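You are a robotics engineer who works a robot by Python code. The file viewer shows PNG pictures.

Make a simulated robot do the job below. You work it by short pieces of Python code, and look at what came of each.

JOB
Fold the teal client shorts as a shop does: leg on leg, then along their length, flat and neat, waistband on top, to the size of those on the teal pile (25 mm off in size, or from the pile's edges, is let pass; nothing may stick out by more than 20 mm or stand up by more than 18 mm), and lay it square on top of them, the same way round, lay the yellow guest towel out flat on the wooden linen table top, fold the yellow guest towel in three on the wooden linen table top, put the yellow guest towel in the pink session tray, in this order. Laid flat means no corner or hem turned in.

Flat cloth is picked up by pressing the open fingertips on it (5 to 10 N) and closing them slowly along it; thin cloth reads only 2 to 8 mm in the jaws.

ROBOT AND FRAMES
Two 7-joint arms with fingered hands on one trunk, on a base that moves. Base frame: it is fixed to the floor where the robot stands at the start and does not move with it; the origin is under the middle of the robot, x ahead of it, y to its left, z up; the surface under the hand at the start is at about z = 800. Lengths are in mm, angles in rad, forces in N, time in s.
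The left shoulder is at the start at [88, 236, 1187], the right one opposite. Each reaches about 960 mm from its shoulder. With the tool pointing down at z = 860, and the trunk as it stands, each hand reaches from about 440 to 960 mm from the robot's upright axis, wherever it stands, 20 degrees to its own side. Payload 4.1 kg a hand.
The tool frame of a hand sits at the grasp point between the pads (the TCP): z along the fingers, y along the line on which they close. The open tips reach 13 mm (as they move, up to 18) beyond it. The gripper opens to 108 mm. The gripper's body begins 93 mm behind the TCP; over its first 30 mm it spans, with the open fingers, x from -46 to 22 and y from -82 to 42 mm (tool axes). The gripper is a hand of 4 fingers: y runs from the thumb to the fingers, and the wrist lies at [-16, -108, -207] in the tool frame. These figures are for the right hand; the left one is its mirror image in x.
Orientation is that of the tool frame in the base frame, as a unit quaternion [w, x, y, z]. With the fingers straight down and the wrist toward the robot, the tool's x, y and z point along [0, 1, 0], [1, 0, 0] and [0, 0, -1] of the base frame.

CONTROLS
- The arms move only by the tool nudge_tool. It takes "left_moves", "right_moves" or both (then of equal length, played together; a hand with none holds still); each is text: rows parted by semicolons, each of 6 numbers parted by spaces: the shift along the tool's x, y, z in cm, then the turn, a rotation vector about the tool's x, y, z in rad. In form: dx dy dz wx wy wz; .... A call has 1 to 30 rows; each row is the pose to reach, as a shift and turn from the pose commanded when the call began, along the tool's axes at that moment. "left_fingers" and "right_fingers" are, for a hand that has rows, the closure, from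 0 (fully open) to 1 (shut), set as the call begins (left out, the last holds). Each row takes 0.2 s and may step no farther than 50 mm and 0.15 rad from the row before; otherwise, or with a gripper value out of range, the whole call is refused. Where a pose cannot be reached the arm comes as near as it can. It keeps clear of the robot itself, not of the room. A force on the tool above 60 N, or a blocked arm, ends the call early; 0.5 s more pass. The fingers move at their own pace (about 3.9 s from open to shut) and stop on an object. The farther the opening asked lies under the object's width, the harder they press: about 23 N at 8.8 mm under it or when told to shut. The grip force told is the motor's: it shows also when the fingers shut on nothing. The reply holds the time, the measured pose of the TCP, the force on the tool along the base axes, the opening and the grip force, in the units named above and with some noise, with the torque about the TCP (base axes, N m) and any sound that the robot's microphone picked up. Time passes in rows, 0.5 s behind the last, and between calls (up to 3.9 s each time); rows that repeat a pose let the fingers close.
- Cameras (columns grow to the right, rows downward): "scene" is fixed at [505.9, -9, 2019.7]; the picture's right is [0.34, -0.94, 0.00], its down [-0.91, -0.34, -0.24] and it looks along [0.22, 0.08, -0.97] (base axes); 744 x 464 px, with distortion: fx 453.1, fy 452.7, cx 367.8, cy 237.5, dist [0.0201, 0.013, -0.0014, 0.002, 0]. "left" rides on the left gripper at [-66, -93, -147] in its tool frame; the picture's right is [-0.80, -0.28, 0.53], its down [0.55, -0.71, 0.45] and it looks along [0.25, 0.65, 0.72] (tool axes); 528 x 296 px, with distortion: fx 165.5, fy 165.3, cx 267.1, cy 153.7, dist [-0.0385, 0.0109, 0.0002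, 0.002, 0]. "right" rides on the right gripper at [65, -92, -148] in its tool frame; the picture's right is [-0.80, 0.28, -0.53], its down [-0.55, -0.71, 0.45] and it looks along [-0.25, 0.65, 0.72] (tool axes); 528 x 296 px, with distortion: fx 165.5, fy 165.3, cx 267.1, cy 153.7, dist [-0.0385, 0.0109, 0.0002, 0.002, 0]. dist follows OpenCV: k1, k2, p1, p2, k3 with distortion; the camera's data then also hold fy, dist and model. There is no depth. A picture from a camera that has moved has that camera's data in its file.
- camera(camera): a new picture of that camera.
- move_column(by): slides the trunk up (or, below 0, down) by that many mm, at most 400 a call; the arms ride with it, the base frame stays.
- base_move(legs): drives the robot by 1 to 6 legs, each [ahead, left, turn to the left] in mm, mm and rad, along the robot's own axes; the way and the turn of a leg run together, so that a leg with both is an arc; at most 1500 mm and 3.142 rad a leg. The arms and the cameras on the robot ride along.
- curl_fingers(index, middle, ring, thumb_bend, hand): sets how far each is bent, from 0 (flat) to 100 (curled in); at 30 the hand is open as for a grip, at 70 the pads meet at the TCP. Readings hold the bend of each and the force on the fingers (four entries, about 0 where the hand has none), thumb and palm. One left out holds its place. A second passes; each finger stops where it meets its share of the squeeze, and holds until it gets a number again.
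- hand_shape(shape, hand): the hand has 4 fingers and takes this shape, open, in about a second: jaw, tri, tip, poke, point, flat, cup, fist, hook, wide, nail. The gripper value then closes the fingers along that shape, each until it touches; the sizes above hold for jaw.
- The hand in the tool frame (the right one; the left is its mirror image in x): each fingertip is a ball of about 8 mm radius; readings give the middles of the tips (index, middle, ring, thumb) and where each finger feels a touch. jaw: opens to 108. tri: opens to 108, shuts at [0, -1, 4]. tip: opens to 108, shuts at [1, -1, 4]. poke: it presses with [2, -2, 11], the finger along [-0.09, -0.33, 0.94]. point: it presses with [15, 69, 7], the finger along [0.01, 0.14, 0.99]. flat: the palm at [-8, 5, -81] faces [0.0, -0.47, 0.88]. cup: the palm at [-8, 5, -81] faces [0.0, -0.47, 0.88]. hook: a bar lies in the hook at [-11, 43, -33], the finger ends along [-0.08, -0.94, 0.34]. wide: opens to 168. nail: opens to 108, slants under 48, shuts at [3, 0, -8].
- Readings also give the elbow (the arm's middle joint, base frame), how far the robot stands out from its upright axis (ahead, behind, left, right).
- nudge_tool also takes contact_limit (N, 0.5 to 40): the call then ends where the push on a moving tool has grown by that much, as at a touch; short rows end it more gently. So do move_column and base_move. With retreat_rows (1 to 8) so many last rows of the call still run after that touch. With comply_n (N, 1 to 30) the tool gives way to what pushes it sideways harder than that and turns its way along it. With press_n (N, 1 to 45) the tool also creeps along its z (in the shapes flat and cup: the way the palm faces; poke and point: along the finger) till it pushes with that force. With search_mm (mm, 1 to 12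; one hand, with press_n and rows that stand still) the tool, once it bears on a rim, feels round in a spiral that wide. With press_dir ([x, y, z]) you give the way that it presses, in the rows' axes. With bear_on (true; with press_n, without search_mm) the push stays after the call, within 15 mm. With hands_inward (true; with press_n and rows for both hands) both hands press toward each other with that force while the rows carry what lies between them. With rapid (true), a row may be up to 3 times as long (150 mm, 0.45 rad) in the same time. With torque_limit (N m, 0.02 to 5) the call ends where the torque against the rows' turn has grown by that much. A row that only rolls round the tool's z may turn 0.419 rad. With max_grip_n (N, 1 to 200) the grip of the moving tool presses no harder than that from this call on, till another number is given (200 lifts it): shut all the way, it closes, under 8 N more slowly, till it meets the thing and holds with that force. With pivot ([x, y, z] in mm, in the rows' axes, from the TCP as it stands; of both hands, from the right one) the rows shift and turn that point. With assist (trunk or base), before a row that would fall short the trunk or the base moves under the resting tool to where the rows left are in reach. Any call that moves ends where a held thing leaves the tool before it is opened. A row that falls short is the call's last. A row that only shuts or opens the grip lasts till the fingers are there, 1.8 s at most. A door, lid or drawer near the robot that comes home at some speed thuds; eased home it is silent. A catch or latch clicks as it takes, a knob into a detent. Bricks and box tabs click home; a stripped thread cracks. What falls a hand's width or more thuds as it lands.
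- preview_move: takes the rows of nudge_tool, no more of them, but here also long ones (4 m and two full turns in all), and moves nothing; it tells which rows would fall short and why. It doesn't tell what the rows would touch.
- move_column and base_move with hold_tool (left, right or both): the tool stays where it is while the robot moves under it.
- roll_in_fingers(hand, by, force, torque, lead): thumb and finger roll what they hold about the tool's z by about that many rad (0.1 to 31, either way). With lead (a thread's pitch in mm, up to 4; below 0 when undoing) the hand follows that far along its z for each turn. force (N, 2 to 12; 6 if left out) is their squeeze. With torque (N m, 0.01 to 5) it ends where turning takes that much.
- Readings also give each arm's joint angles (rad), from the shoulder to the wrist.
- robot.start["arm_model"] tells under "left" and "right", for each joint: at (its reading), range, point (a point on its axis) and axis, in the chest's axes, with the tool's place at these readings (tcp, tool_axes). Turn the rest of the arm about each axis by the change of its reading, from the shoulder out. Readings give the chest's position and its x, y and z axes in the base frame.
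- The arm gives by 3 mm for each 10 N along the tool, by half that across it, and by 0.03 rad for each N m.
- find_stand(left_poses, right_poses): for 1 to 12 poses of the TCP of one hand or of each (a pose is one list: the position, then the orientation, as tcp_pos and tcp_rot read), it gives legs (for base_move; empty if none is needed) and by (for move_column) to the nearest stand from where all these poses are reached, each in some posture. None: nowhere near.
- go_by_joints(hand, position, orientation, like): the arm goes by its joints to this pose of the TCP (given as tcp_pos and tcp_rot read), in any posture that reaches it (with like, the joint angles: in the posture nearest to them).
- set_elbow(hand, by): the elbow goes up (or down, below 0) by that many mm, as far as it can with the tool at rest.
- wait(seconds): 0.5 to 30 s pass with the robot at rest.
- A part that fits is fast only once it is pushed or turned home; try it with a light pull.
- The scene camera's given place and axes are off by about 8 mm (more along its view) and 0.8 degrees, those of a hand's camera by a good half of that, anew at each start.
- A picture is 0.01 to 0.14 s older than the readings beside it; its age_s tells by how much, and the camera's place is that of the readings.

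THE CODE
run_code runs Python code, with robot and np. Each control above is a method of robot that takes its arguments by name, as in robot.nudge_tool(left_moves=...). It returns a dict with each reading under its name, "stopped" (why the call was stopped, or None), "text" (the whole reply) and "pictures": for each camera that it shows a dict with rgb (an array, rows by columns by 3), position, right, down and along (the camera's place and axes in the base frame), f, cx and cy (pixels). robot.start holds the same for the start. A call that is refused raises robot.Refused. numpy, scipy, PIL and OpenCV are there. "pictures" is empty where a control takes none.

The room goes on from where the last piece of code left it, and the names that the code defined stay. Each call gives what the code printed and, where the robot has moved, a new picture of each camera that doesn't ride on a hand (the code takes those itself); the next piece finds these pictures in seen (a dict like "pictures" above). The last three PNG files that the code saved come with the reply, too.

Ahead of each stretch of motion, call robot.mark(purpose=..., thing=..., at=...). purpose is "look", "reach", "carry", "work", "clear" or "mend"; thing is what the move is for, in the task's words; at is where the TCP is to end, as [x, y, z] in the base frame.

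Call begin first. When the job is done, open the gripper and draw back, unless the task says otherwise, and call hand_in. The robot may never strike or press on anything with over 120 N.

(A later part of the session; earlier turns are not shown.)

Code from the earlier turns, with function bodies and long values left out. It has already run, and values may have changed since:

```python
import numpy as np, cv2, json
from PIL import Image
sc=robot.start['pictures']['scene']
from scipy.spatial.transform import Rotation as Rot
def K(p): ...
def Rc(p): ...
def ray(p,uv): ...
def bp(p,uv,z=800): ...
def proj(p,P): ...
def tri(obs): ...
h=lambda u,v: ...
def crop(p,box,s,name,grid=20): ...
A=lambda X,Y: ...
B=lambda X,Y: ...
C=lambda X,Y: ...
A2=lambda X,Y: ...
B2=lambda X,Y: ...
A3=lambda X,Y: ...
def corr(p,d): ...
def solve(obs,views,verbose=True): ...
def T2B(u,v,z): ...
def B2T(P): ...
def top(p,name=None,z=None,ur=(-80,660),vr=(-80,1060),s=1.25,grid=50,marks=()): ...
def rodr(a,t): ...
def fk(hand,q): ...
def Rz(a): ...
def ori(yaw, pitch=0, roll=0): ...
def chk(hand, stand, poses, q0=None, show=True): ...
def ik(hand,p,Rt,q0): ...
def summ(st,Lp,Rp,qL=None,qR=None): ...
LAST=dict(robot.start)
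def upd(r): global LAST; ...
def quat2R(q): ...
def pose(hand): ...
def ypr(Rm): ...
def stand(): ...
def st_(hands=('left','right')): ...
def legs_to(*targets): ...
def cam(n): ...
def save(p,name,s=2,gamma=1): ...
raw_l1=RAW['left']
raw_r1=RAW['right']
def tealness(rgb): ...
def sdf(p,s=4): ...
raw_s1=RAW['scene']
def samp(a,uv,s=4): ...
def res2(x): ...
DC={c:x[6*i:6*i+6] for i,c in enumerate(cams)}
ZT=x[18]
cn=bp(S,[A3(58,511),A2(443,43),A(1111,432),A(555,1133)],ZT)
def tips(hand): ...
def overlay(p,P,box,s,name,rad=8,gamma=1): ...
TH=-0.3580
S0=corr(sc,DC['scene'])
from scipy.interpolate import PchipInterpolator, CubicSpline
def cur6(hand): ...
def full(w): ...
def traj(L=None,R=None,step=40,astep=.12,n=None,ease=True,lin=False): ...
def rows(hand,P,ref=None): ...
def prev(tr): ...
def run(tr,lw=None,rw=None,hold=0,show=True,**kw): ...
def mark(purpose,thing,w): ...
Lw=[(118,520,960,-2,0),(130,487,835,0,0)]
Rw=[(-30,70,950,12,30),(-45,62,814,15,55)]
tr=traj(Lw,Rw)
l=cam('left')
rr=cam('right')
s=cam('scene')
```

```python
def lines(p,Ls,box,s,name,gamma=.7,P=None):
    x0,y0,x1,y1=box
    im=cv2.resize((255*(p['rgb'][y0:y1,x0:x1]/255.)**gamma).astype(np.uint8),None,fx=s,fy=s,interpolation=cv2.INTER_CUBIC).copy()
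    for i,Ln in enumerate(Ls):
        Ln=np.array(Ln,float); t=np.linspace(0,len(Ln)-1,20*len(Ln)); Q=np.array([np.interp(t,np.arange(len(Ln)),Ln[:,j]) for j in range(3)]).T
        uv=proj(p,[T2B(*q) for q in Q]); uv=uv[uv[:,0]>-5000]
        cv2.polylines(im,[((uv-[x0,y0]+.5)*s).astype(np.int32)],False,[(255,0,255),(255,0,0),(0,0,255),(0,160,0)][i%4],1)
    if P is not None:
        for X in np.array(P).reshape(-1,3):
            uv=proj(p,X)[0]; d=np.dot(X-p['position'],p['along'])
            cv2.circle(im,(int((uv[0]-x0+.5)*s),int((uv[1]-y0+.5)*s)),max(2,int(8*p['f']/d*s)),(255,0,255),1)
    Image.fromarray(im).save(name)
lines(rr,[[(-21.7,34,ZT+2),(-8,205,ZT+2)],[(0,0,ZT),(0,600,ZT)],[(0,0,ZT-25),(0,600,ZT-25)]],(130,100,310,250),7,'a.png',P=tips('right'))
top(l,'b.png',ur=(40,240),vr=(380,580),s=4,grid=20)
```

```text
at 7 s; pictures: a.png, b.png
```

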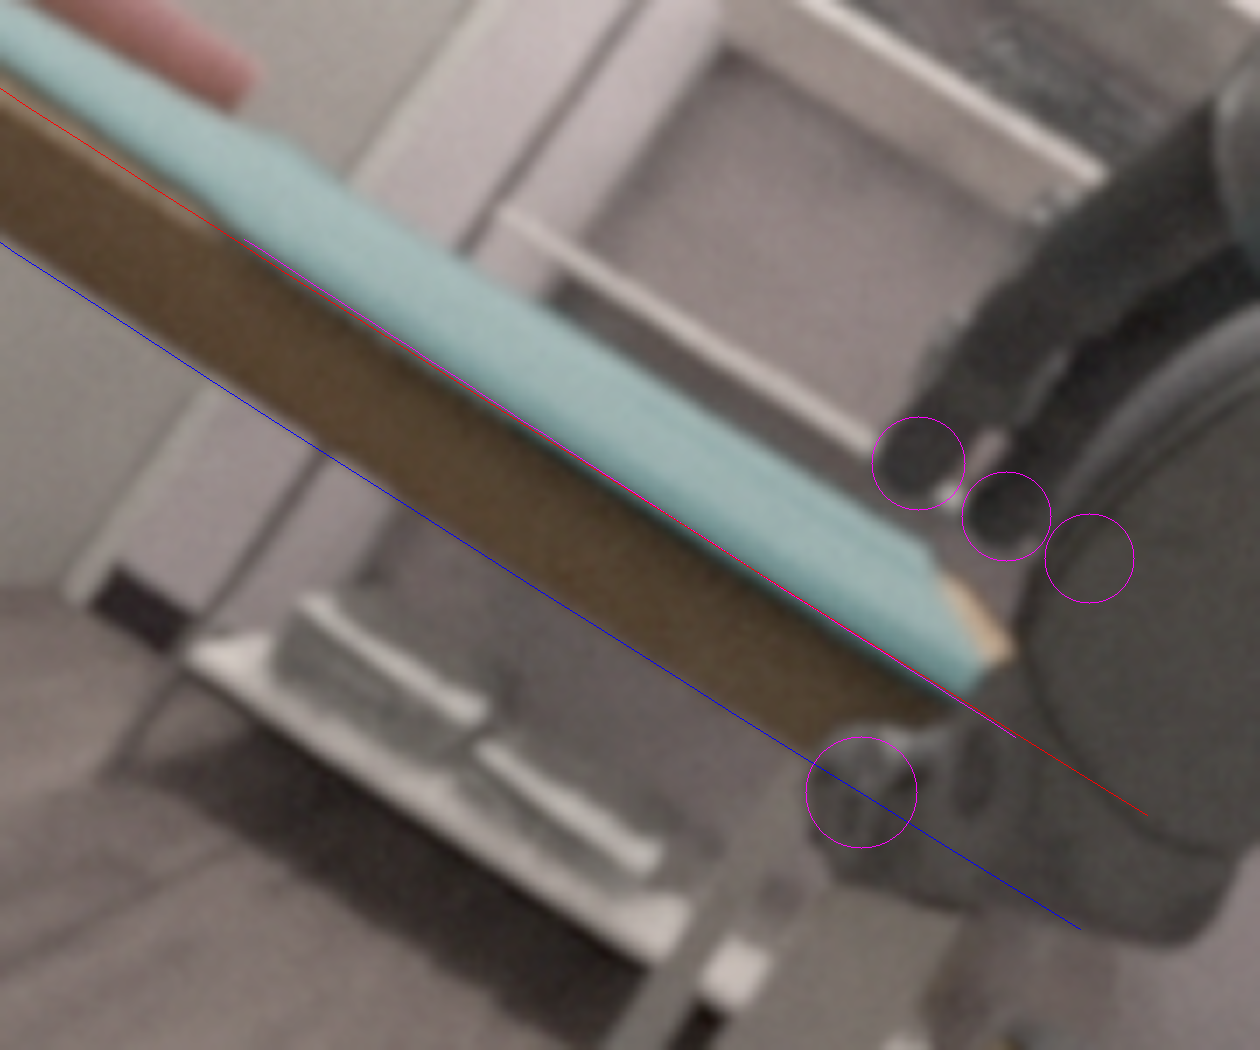

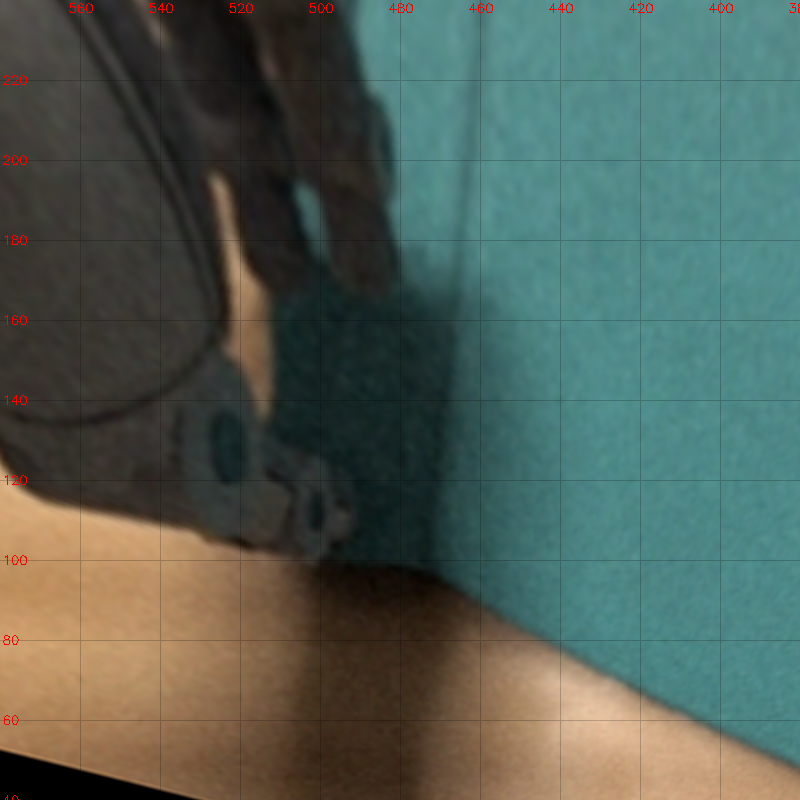

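```python
mark('reach','teal client shorts',(131,487,816))
r=run(traj([(131,487,826,0,1.5),(131,487,818.5,0,1.5)],[(-28,62,810,15,55),(0.5,62,810,15,55)],n=6))
print(B2T(tips('right')).round(1))
r=upd(robot.nudge_tool(left_moves='0 0 0 0 0 0;0 0 0 0 0 0;0 0 0 0 0 0;0 0 0 0 0 0',press_n=7)); print(r['text'][:300]); st_(); print(B2T(tips('left')).round(1))
l=cam('left'); rr=cam('right')
lines(l,[],(200,120,380,270),6,'a.png',gamma=.5,P=tips('left')); lines(rr,[[(0,0,ZT),(0,600,ZT)]],(180,120,330,260),7,'b.png',P=tips('right'))
```

```text
t 8.5 stand [-491.   408.6   -8.1 1177.1]
  left [130.7 487.  817.9] ypr [-0.   1.3  0.1] F [ 1.8  1.  -0.1] w 36.4 g 0.1 ff [0.0, 0.0, 0.0, 0.1, 0.0, 0.0] q [ 0.84  0.86 -0.9   1.91 -2.58  1.44 -1.92]
  right [  1.   62.6 810.5] ypr [15.1 55.3 -0.1] F [-0.3 -0.  -0.3] w 39.5 g 0.1 ff [0.0, 0.0, 0.0, 0.0, 0.1, 0.0] q [-0.18  0.86 -0.22  1.91 -2.75 -0.16 -2.77]
[[ 16.4  75.2 830.9]
 [ 22.6  57.3 831.5]
 [ 23.   40.9 832.9]
 [-11.7  57.5 785.9]]
time_s: 9.5
left_tcp_pos: [645.0, 160.0, 814.4]
left_tcp_rot: [0.01, 0.822, 0.57, 0.008]
left_contact_force: [0.8, 2.7, 7.9]
left_mean force: [1.57, 1.6, 3.39]
left_torque: [-0.16, 0.38, -0.03]
left_gripper_width: 36.8
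left_grasp_force: 0.1
left_shape: jaw
left_bend: [57.0, 57.0, 57.0, 56.0]
left_fi
t 9.5 stand [-491.   408.6   -8.1 1177.3]
  left [130.9 487.2 814.4] ypr [-0.   1.5  0.1] F [-0.2  2.8  7.9] w 36.8 g 0.1 ff [0.0, 0.1, 0.0, 0.0, 0.0, 0.1] q [ 0.84  0.85 -0.9   1.9  -2.58  1.44 -1.92]
  right [  1.1  61.9 810.8] ypr [15.1 55.3 -0.1] F [-0.6 -0.1  0. ] w 39.5 g 0.1 ff [0.0, 0.0, 0.0, 0.0, 0.1, 0.0] q [-0.18  0.86 -0.23  1.9  -2.75 -0.16 -2.77]
[[156.6 478.4 810.6]
 [156.9 497.1 810.9]
 [156.6 514.3 815.4]
 [104.6 489.4 811.1]]
at 10 s; pictures: scene, a.png, b.png
```

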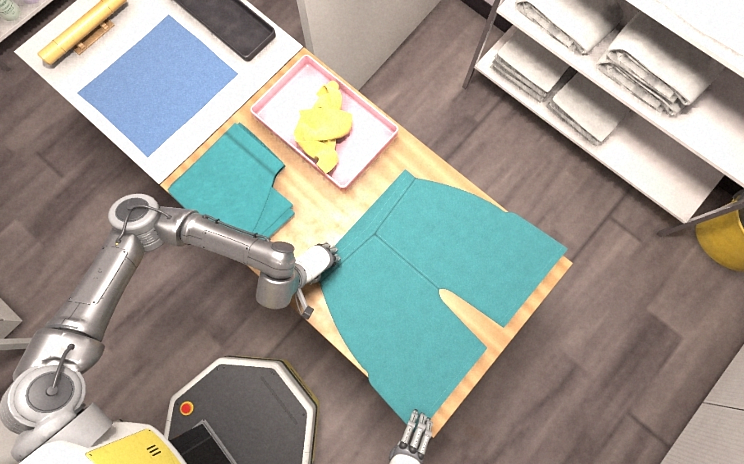

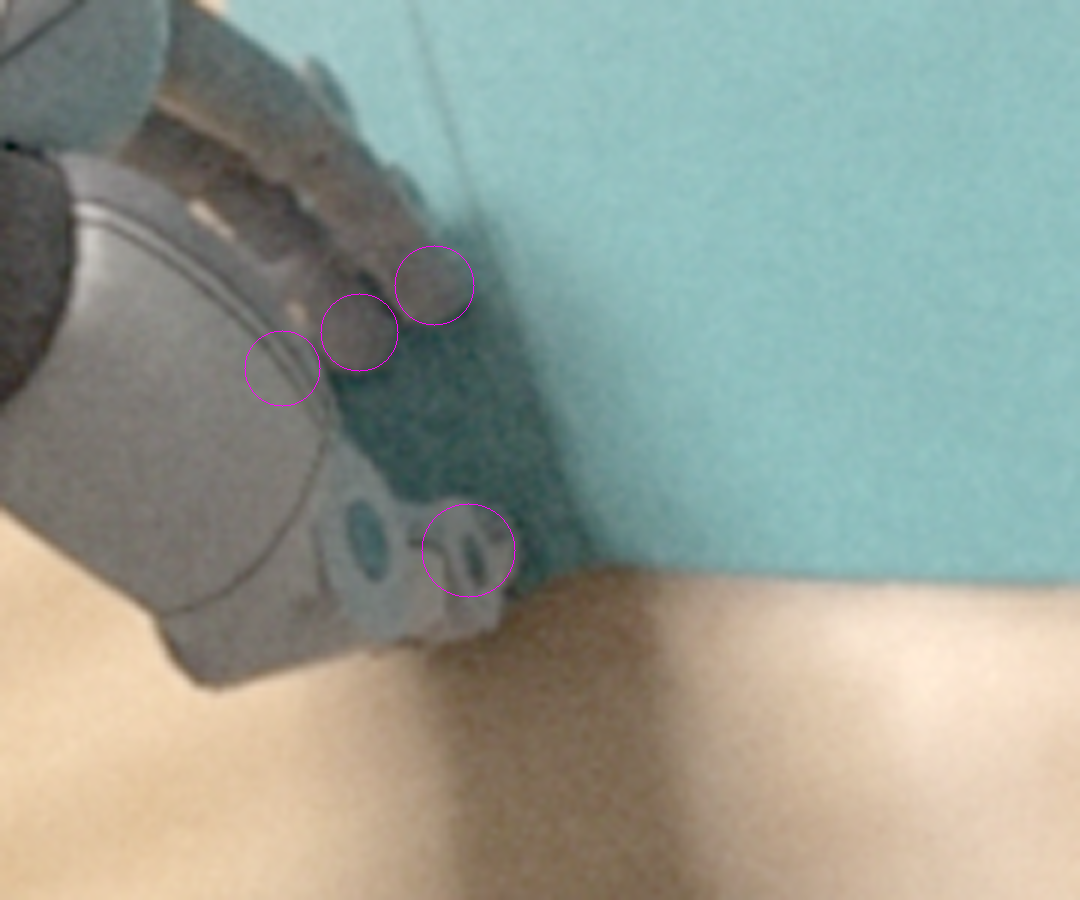

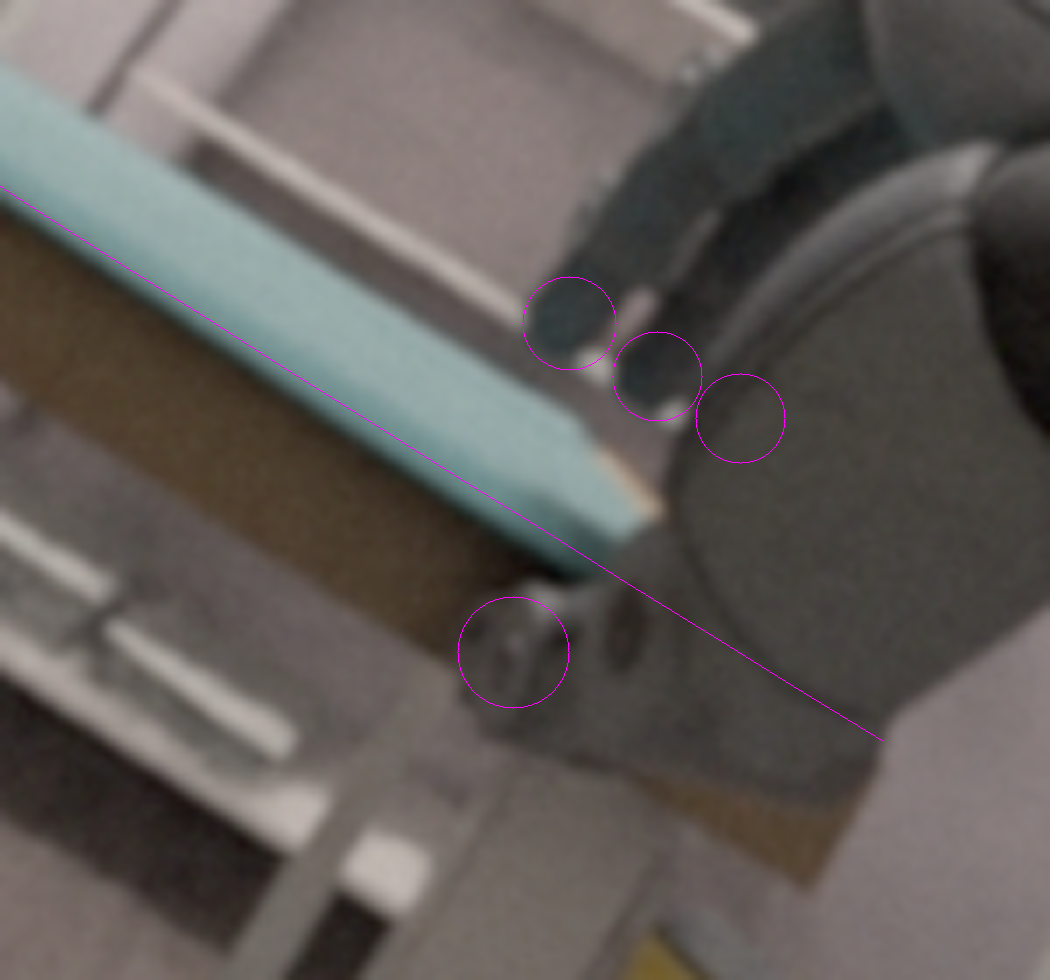

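```python
mark('reach','teal client shorts',(147,487,814))
ys=[.35,.65,.95,1.2,1.45,1.6,1.6,1.6,1.6]
r=upd(robot.nudge_tool(left_moves=';'.join('0 %.2f 0 0 0 0'%y for y in ys),left_fingers=1.0,press_n=7)); st_(('left',)); print(B2T(tips('left')).round(1))
l=cam('left'); lines(l,[],(200,120,380,270),6,'a.png',gamma=.5)
mark('reach','teal client shorts',(-8,62,811))
r=run(traj(R=[(-8,61,811.5,15,55)],n=5,ease=False),rw=0,hold=4); print(B2T(tips('right')).round(1))
rr=cam('right'); lines(rr,[],(180,120,330,260),7,'b.png'); save(rr,'c.png',gamma=.7)
```

```text
t 11.8 stand [-491.   408.6   -8.1 1177.1]
  left [147.6 486.4 815.6] ypr [-0.   1.4  0. ] F [ 1.8 -1.1  4.5] w 0.7 g 22.9 ff [0.0, 0.1, 0.0, 0.1, 0.0, 0.1] q [ 0.86  0.85 -0.9   1.85 -2.57  1.41 -1.94]
[[151.4 478.1 811.3]
 [153.1 495.7 810.1]
 [148.1 513.6 814.5]
 [132.  486.2 812.8]]
t 14.5 stand [-491.   408.6   -8.1 1177.2]
  right [ -7.8  61.4 812. ] ypr [15.1 55.3 -0.1] F [0.3 1.2 1.2] w 0.0 g 23.3 ff [0.1, 0.0, 0.1, 0.1, 0.1, 0.0] q [-0.21  0.86 -0.22  1.92 -2.74 -0.17 -2.78]
[[ -5.9  71.5 811.7]
 [  0.1  54.3 812.4]
 [  1.1  35.6 812. ]
 [-10.6  60.6 801.1]]
at 15 s; pictures: scene, a.png, b.png, c.png
```

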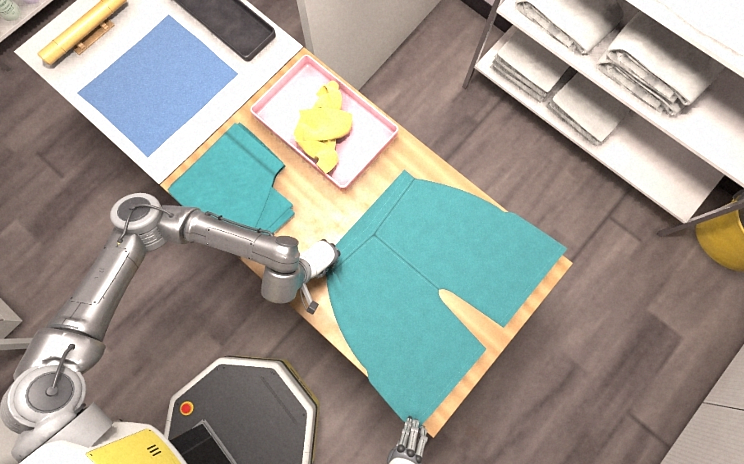

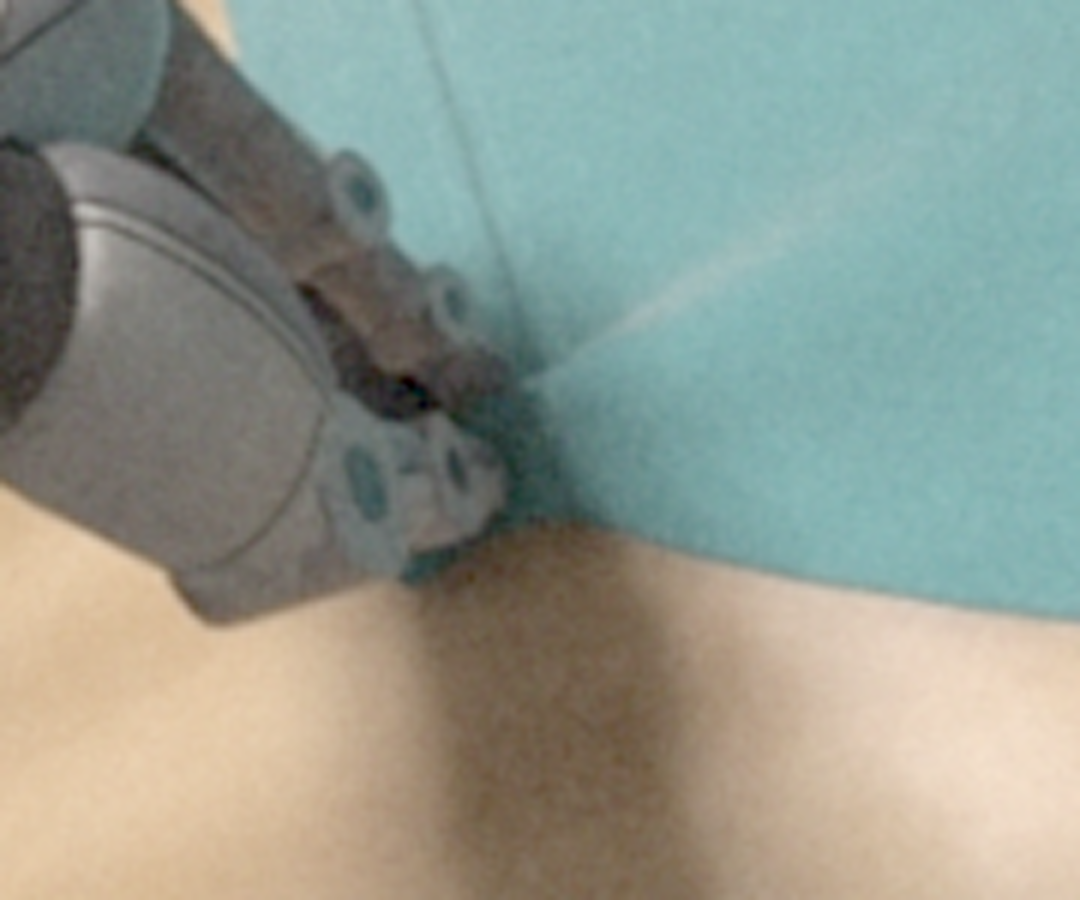

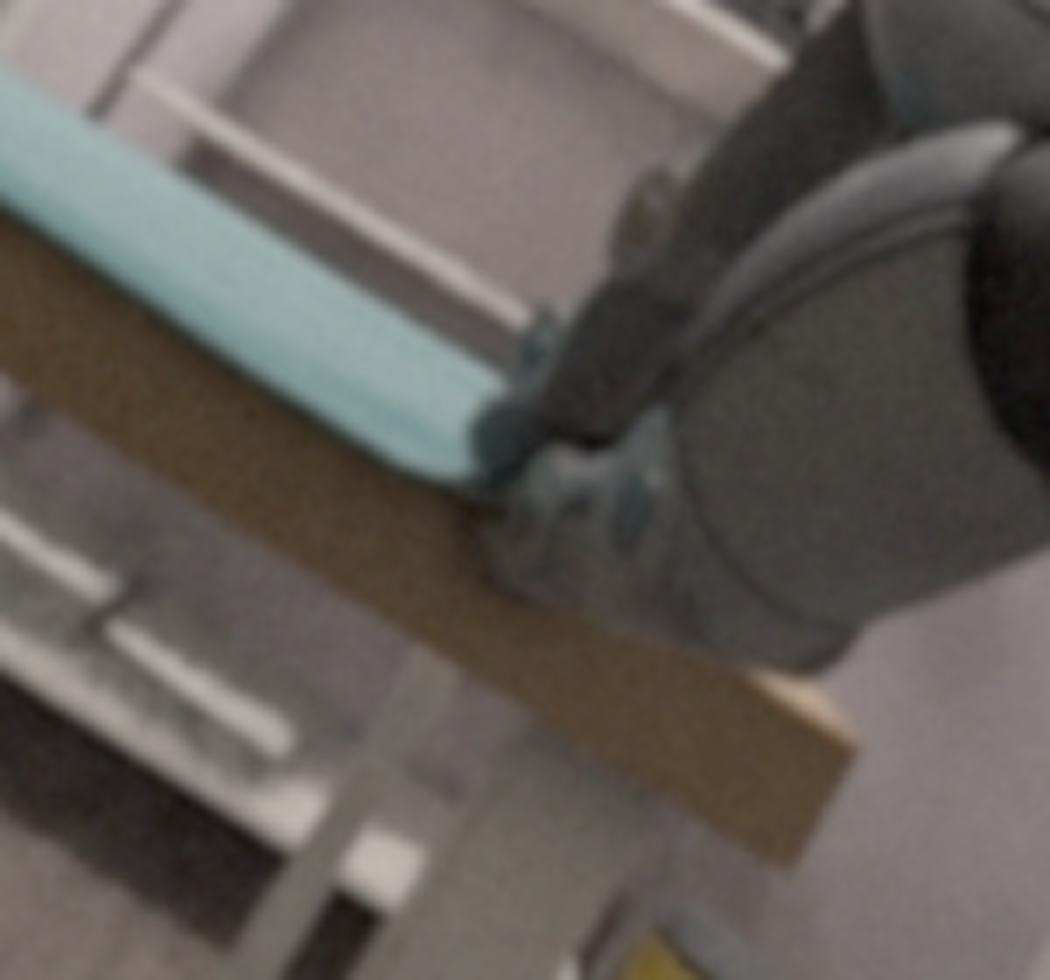

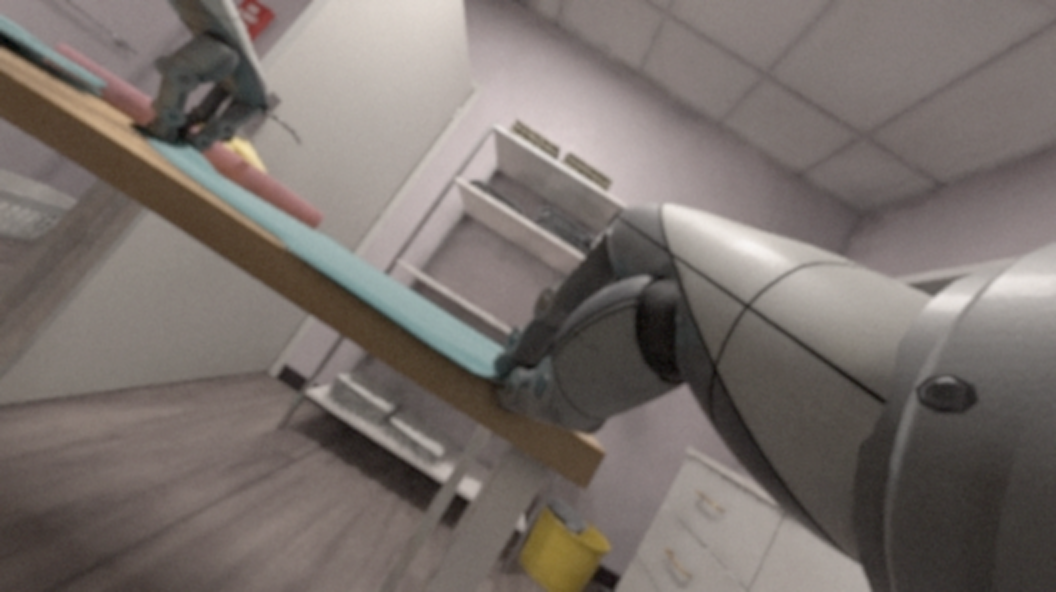

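```python
UC=295.
def arcL(th,k): return (UC-150*k*np.cos(np.radians(th)),486.5,814+150*k*np.sin(np.radians(th)))
def arcR(th,k): return (UC-302*k*np.cos(np.radians(th)),61,810+302*k*np.sin(np.radians(th)))
mark('work','teal client shorts',arcR(180,1))
r=run(traj([arcL(8,.99)+(0,1),arcL(22,.95)+(0,0)],[arcR(8,.99)+(14,51),arcR(22,.95)+(12,42)],step=25))
l=cam('left'); rr=cam('right'); s=cam('scene')
save(l,'a.png',gamma=.7); save(rr,'b.png',gamma=.7); top(s,'c.png',vr=(-80,700),s=1.5)
```

```text
t 16.4 stand [-491.   408.6   -8.1 1177.1]
  left [162.6 487.  864.9] ypr [ 0.4 -0.1  0.1] F [ 0.9 -0.4 -0.8] w 0.0 g 23.1 ff [0.1, 0.0, 0.1, 0.1, 0.1, 0.1] q [ 0.94  0.87 -0.87  1.83 -2.46  1.46 -1.99]
  right [ 29.4  60.8 916.9] ypr [11.8 41.6 -0. ] F [-0.   1.3 -1.1] w 0.0 g 23.2 ff [0.1, 0.0, 0.0, 0.0, 0.0, 0.1] q [-0.02  0.98 -0.08  2.17 -2.54  0.48 -2.73]
at 18 s; pictures: scene, a.png, b.png, c.png
```

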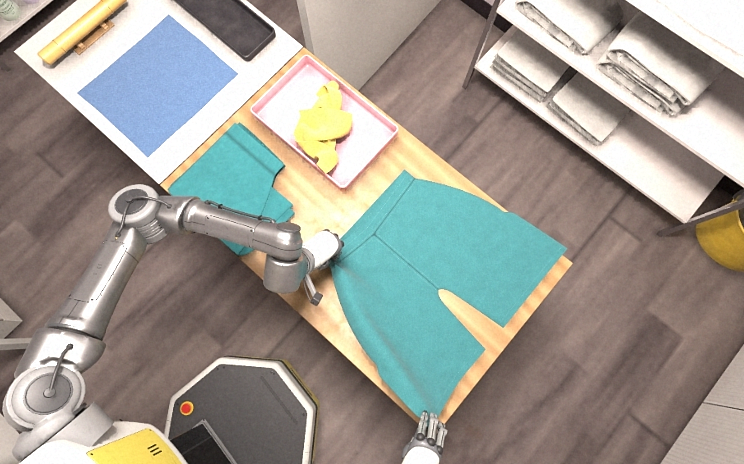

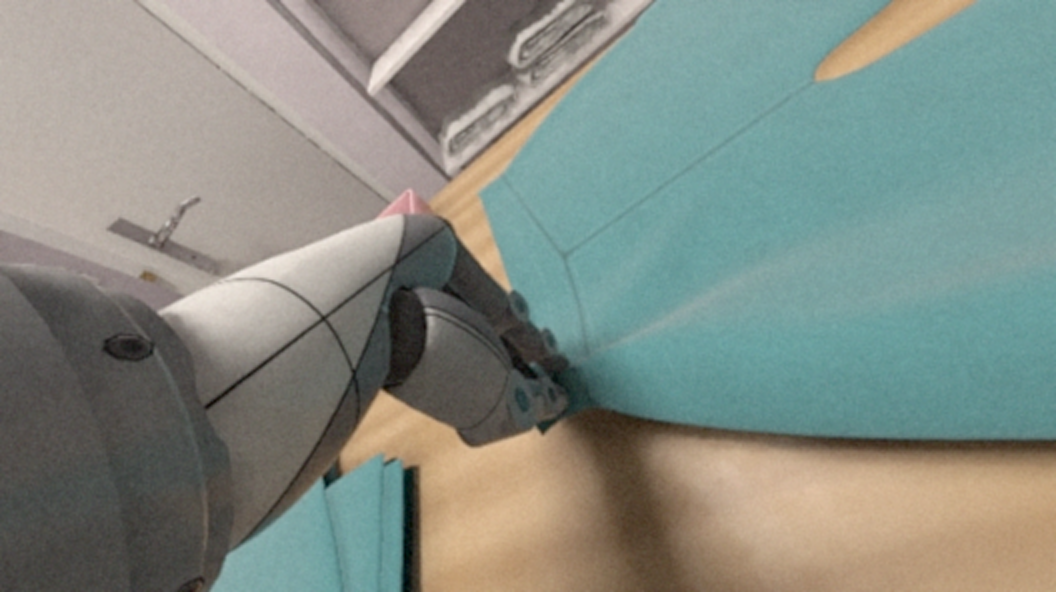

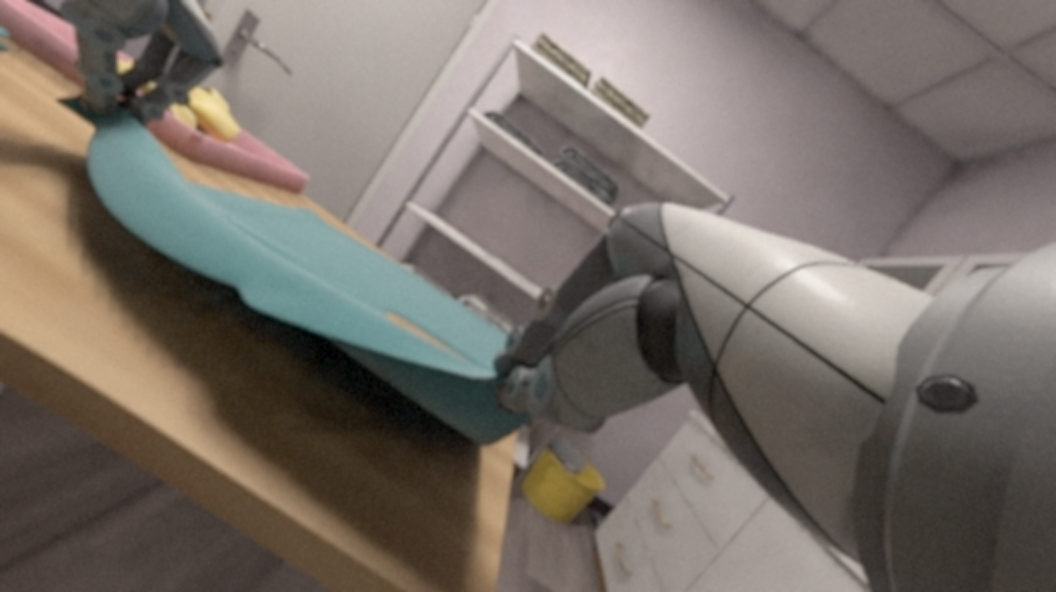

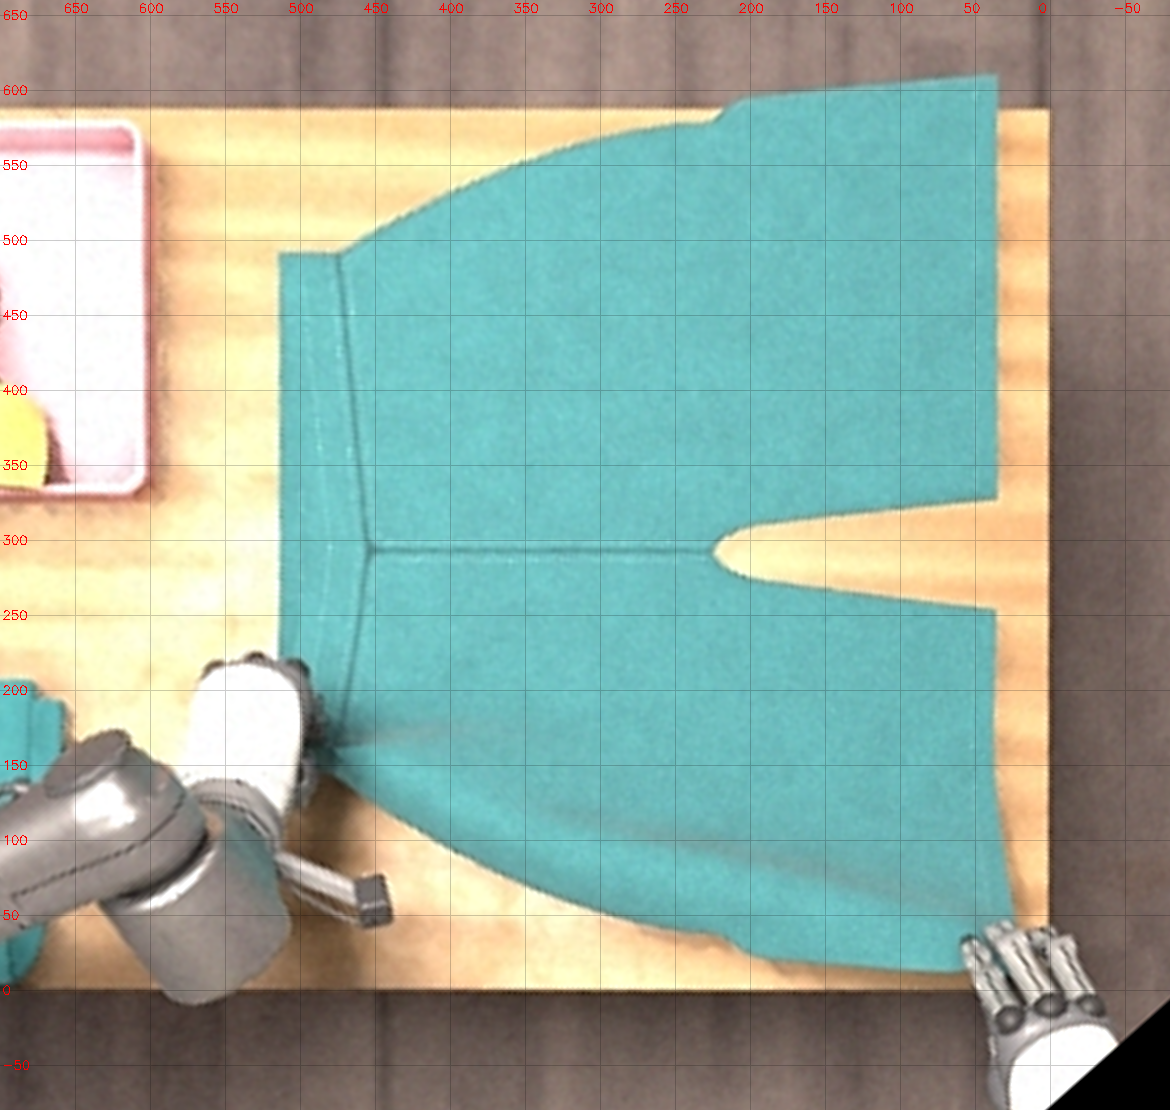

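```python
tr=traj([arcL(45,.93)+(0,-3),arcL(68,.96)+(0,-8),arcL(85,.98)+(0,-12)],[arcR(45,.92)+(7,27),arcR(68,.95)+(2,13),arcR(85,.975)+(0,3)],step=30)
prev(tr)
r=run(tr)
l=cam('left'); rr=cam('right'); s=cam('scene')
save(l,'a.png',gamma=.7); save(rr,'b.png',gamma=.7); top(s,'c.png',vr=(-80,700),s=1.5)
```

```text
14 rows; every row is in reach
left fingertips at the last pose, as now bent (base frame): [[785.0, 97.0, 955.0], [794.0, 115.0, 954.0], [797.0, 131.0, 959.0], [773.0, 111.0, 960.0]]
right fingertips at the last pose, as now bent (base frame): [[630.0, -281.0, 1099.0], [627.0, -296.0, 1097.0], [616.0, -314.0, 1102.0], [615.0, -283.0, 1098.0]]
t 21.9 stand [-491.   408.6   -8.1 1177.4]
  left [281.8 485.6 960.3] ypr [ -0.1 -11.7  -0.1] F [ 0.3 -0.4  0.2] w 0.0 g 22.7 ff [0.0, 0.0, 0.0, 0.0, 0.1, 0.0] q [ 1.21  0.74 -0.79  1.2  -2.16  1.48 -2.44]
  right [ 269.4   60.1 1102.6] ypr [0.1 3.1 0.4] F [-0.8  1.3 -1.1] w 0.0 g 22.5 ff [0.1, 0.0, 0.0, 0.1, 0.0, 0.1] q [ 1.22  0.77 -0.41  1.17 -2.24  1.46 -2.92]
at 23 s; pictures: scene, a.png, b.png, c.png
```

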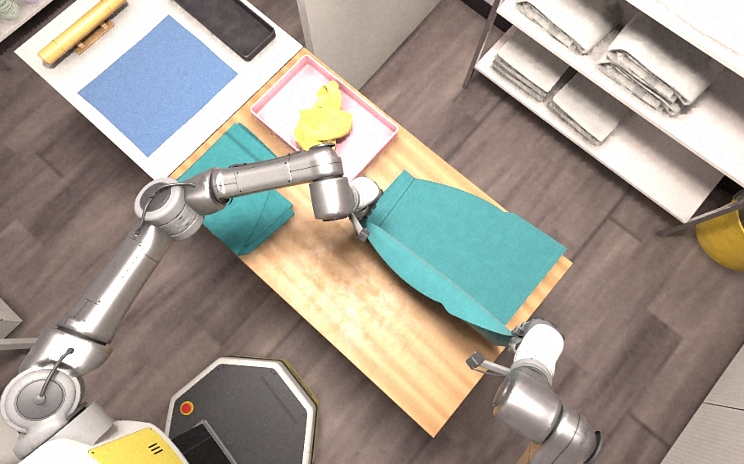

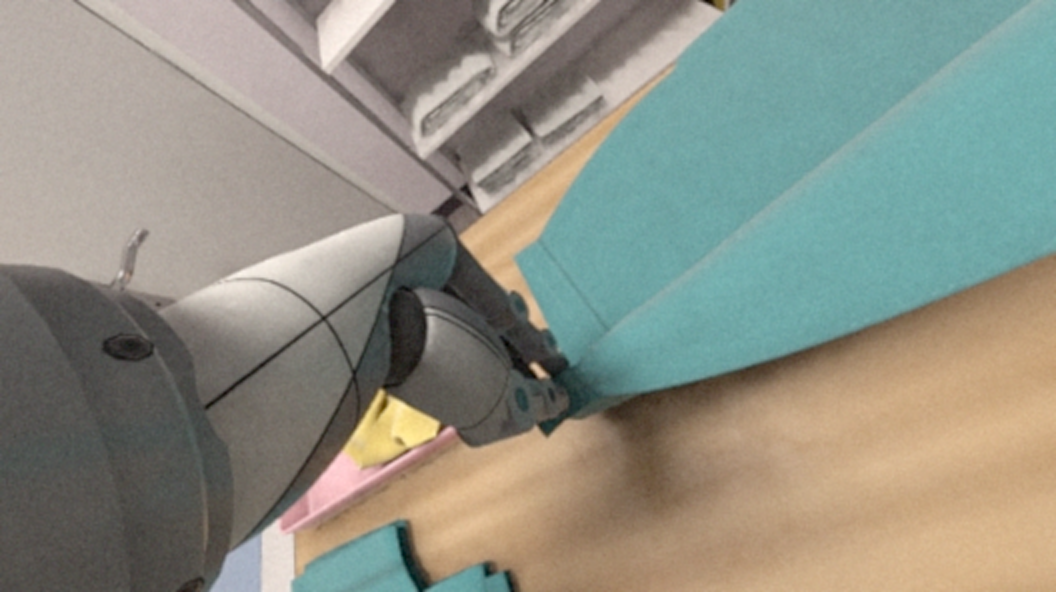

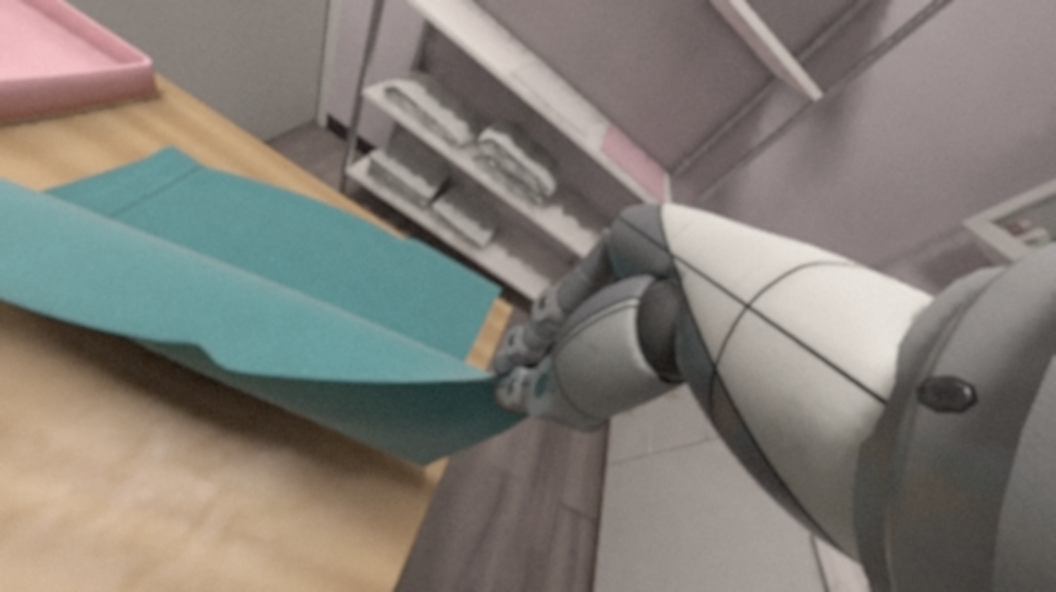

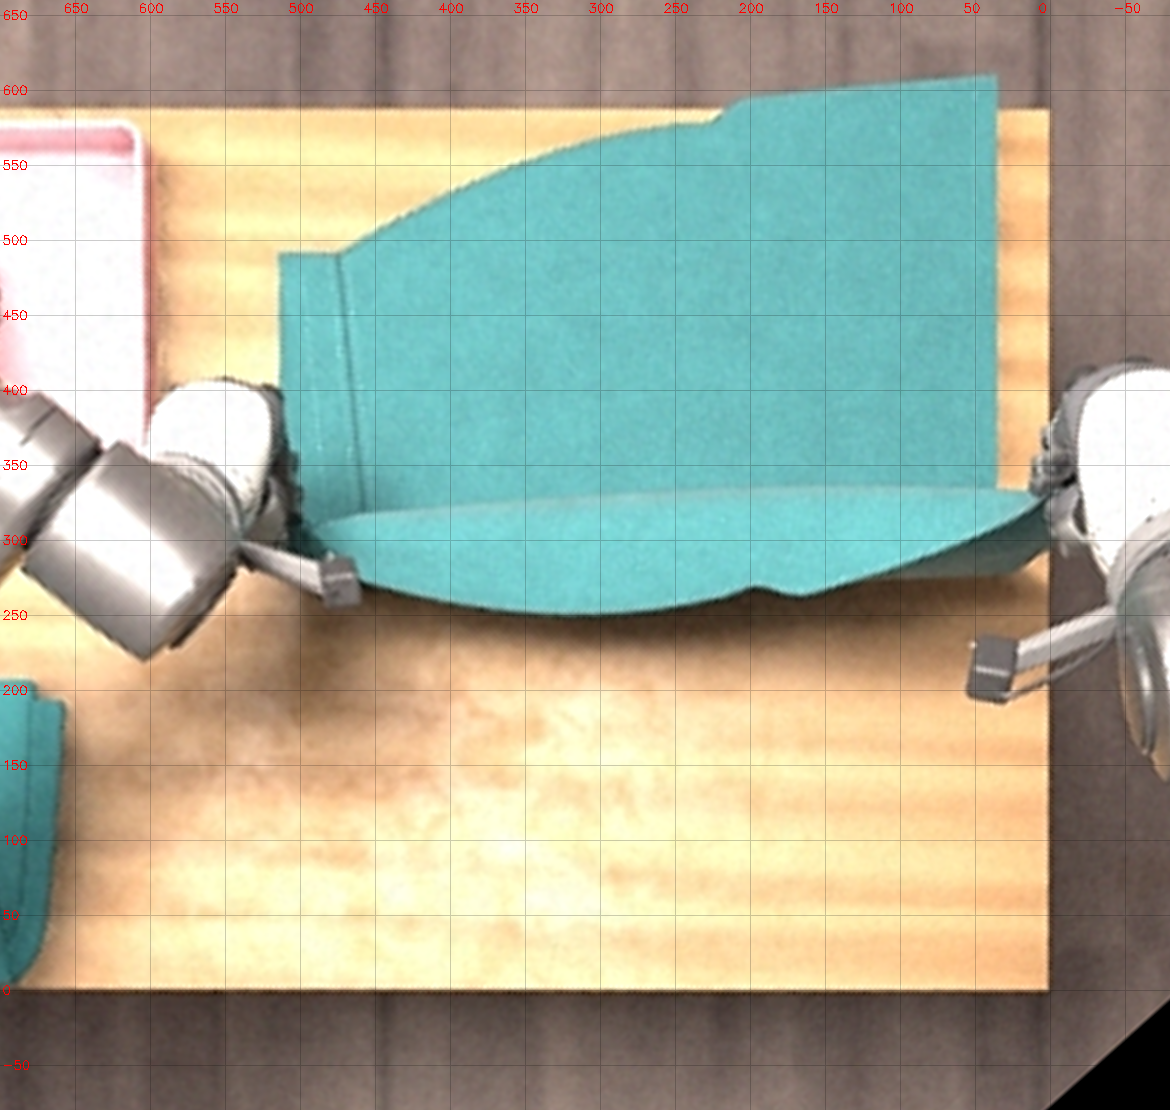

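```python
tgt=(-250,285,9)
chk('left',tgt+(1177,),[(282,486,960,0,-12),(400,486,900,0,-25),(440,486,826,0,-30)],q0=np.array(LAST['left_joint angles']))
chk('right',tgt+(1177,),[(270,60,1102,0,3),(490,60,1000,0,-8),(592,60,826,0,-14)],q0=np.array(LAST['right_joint angles']))
mark('work','teal client shorts',(270,60,1102))
r=upd(robot.base_move(legs=legs_to(tgt),hold_tool='both')); st_()
l=cam('left'); rr=cam('right'); s=cam('scene')
save(l,'a.png',gamma=.7); save(rr,'b.png',gamma=.7); top(s,'c.png',vr=(-80,700),s=1.5)
```

```text
left (282, 486, 960, 0, -12) err 0 0.00 q [ 1.57  1.01 -1.48  1.89 -1.83  1.17 -2.  ] margin 0.62 elbow [397. 448.  91.] wrist [493. 141.   8.]
left (400, 486, 900, 0, -25) err 0 0.00 q [ 1.49  0.71 -1.52  1.19 -1.55  1.18 -2.51] margin 0.49 elbow [450. 359.  31.] wrist [661. 114. -44.]
left (440, 486, 826, 0, -30) err 0 0.00 q [ 1.38  0.5  -1.49  0.77 -1.52  1.2  -2.75] margin 0.25 elbow [462. 295. -34.] wrist [ 721.  105. -118.]
right (270, 60, 1102, 0, 3) err 0 0.00 q [ 1.37  1.67 -0.97  2.28 -1.79  1.36 -1.97] margin 0.23 elbow [ 189. -589.  124.] wrist [ 355. -301.  126.]
right (490, 60, 1000, 0, -8) err 0 0.00 q [ 1.46  1.25 -1.42  1.44 -1.7   1.09 -2.41] margin 0.59 elbow [ 335. -520.   85.] wrist [ 612. -342.   43.]
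right (592, 60, 826, 0, -14) err 0 0.00 q [ 1.24  0.8  -1.39  0.65 -1.57  0.94 -2.86] margin 0.14 elbow [ 419. -418.  -41.] wrist [ 735. -361. -124.]
t 29.4 stand [-252.2  283.9    8.4 1177.4]
  left [283.  479.9 960.4] ypr [ -0.8 -12.   -0. ] F [ 1.5  1.6 -1.8] w 0.0 g 23.2 ff [0.1, 0.1, 0.1, 0.1, 0.0, 0.0] q [ 1.09  0.86 -0.79  1.92 -2.08  1.64 -2.2 ]
  right [ 265.4   53.9 1103.2] ypr [-0.5  3.2  0.2] F [-0.1  1.2 -0.1] w 0.0 g 23.2 ff [0.0, 0.0, 0.1, 0.1, 0.0, 0.1] q [ 0.76  1.24 -0.05  2.28 -1.95  1.9  -2.14]
at 30 s; pictures: scene, a.png, b.png, c.png
```

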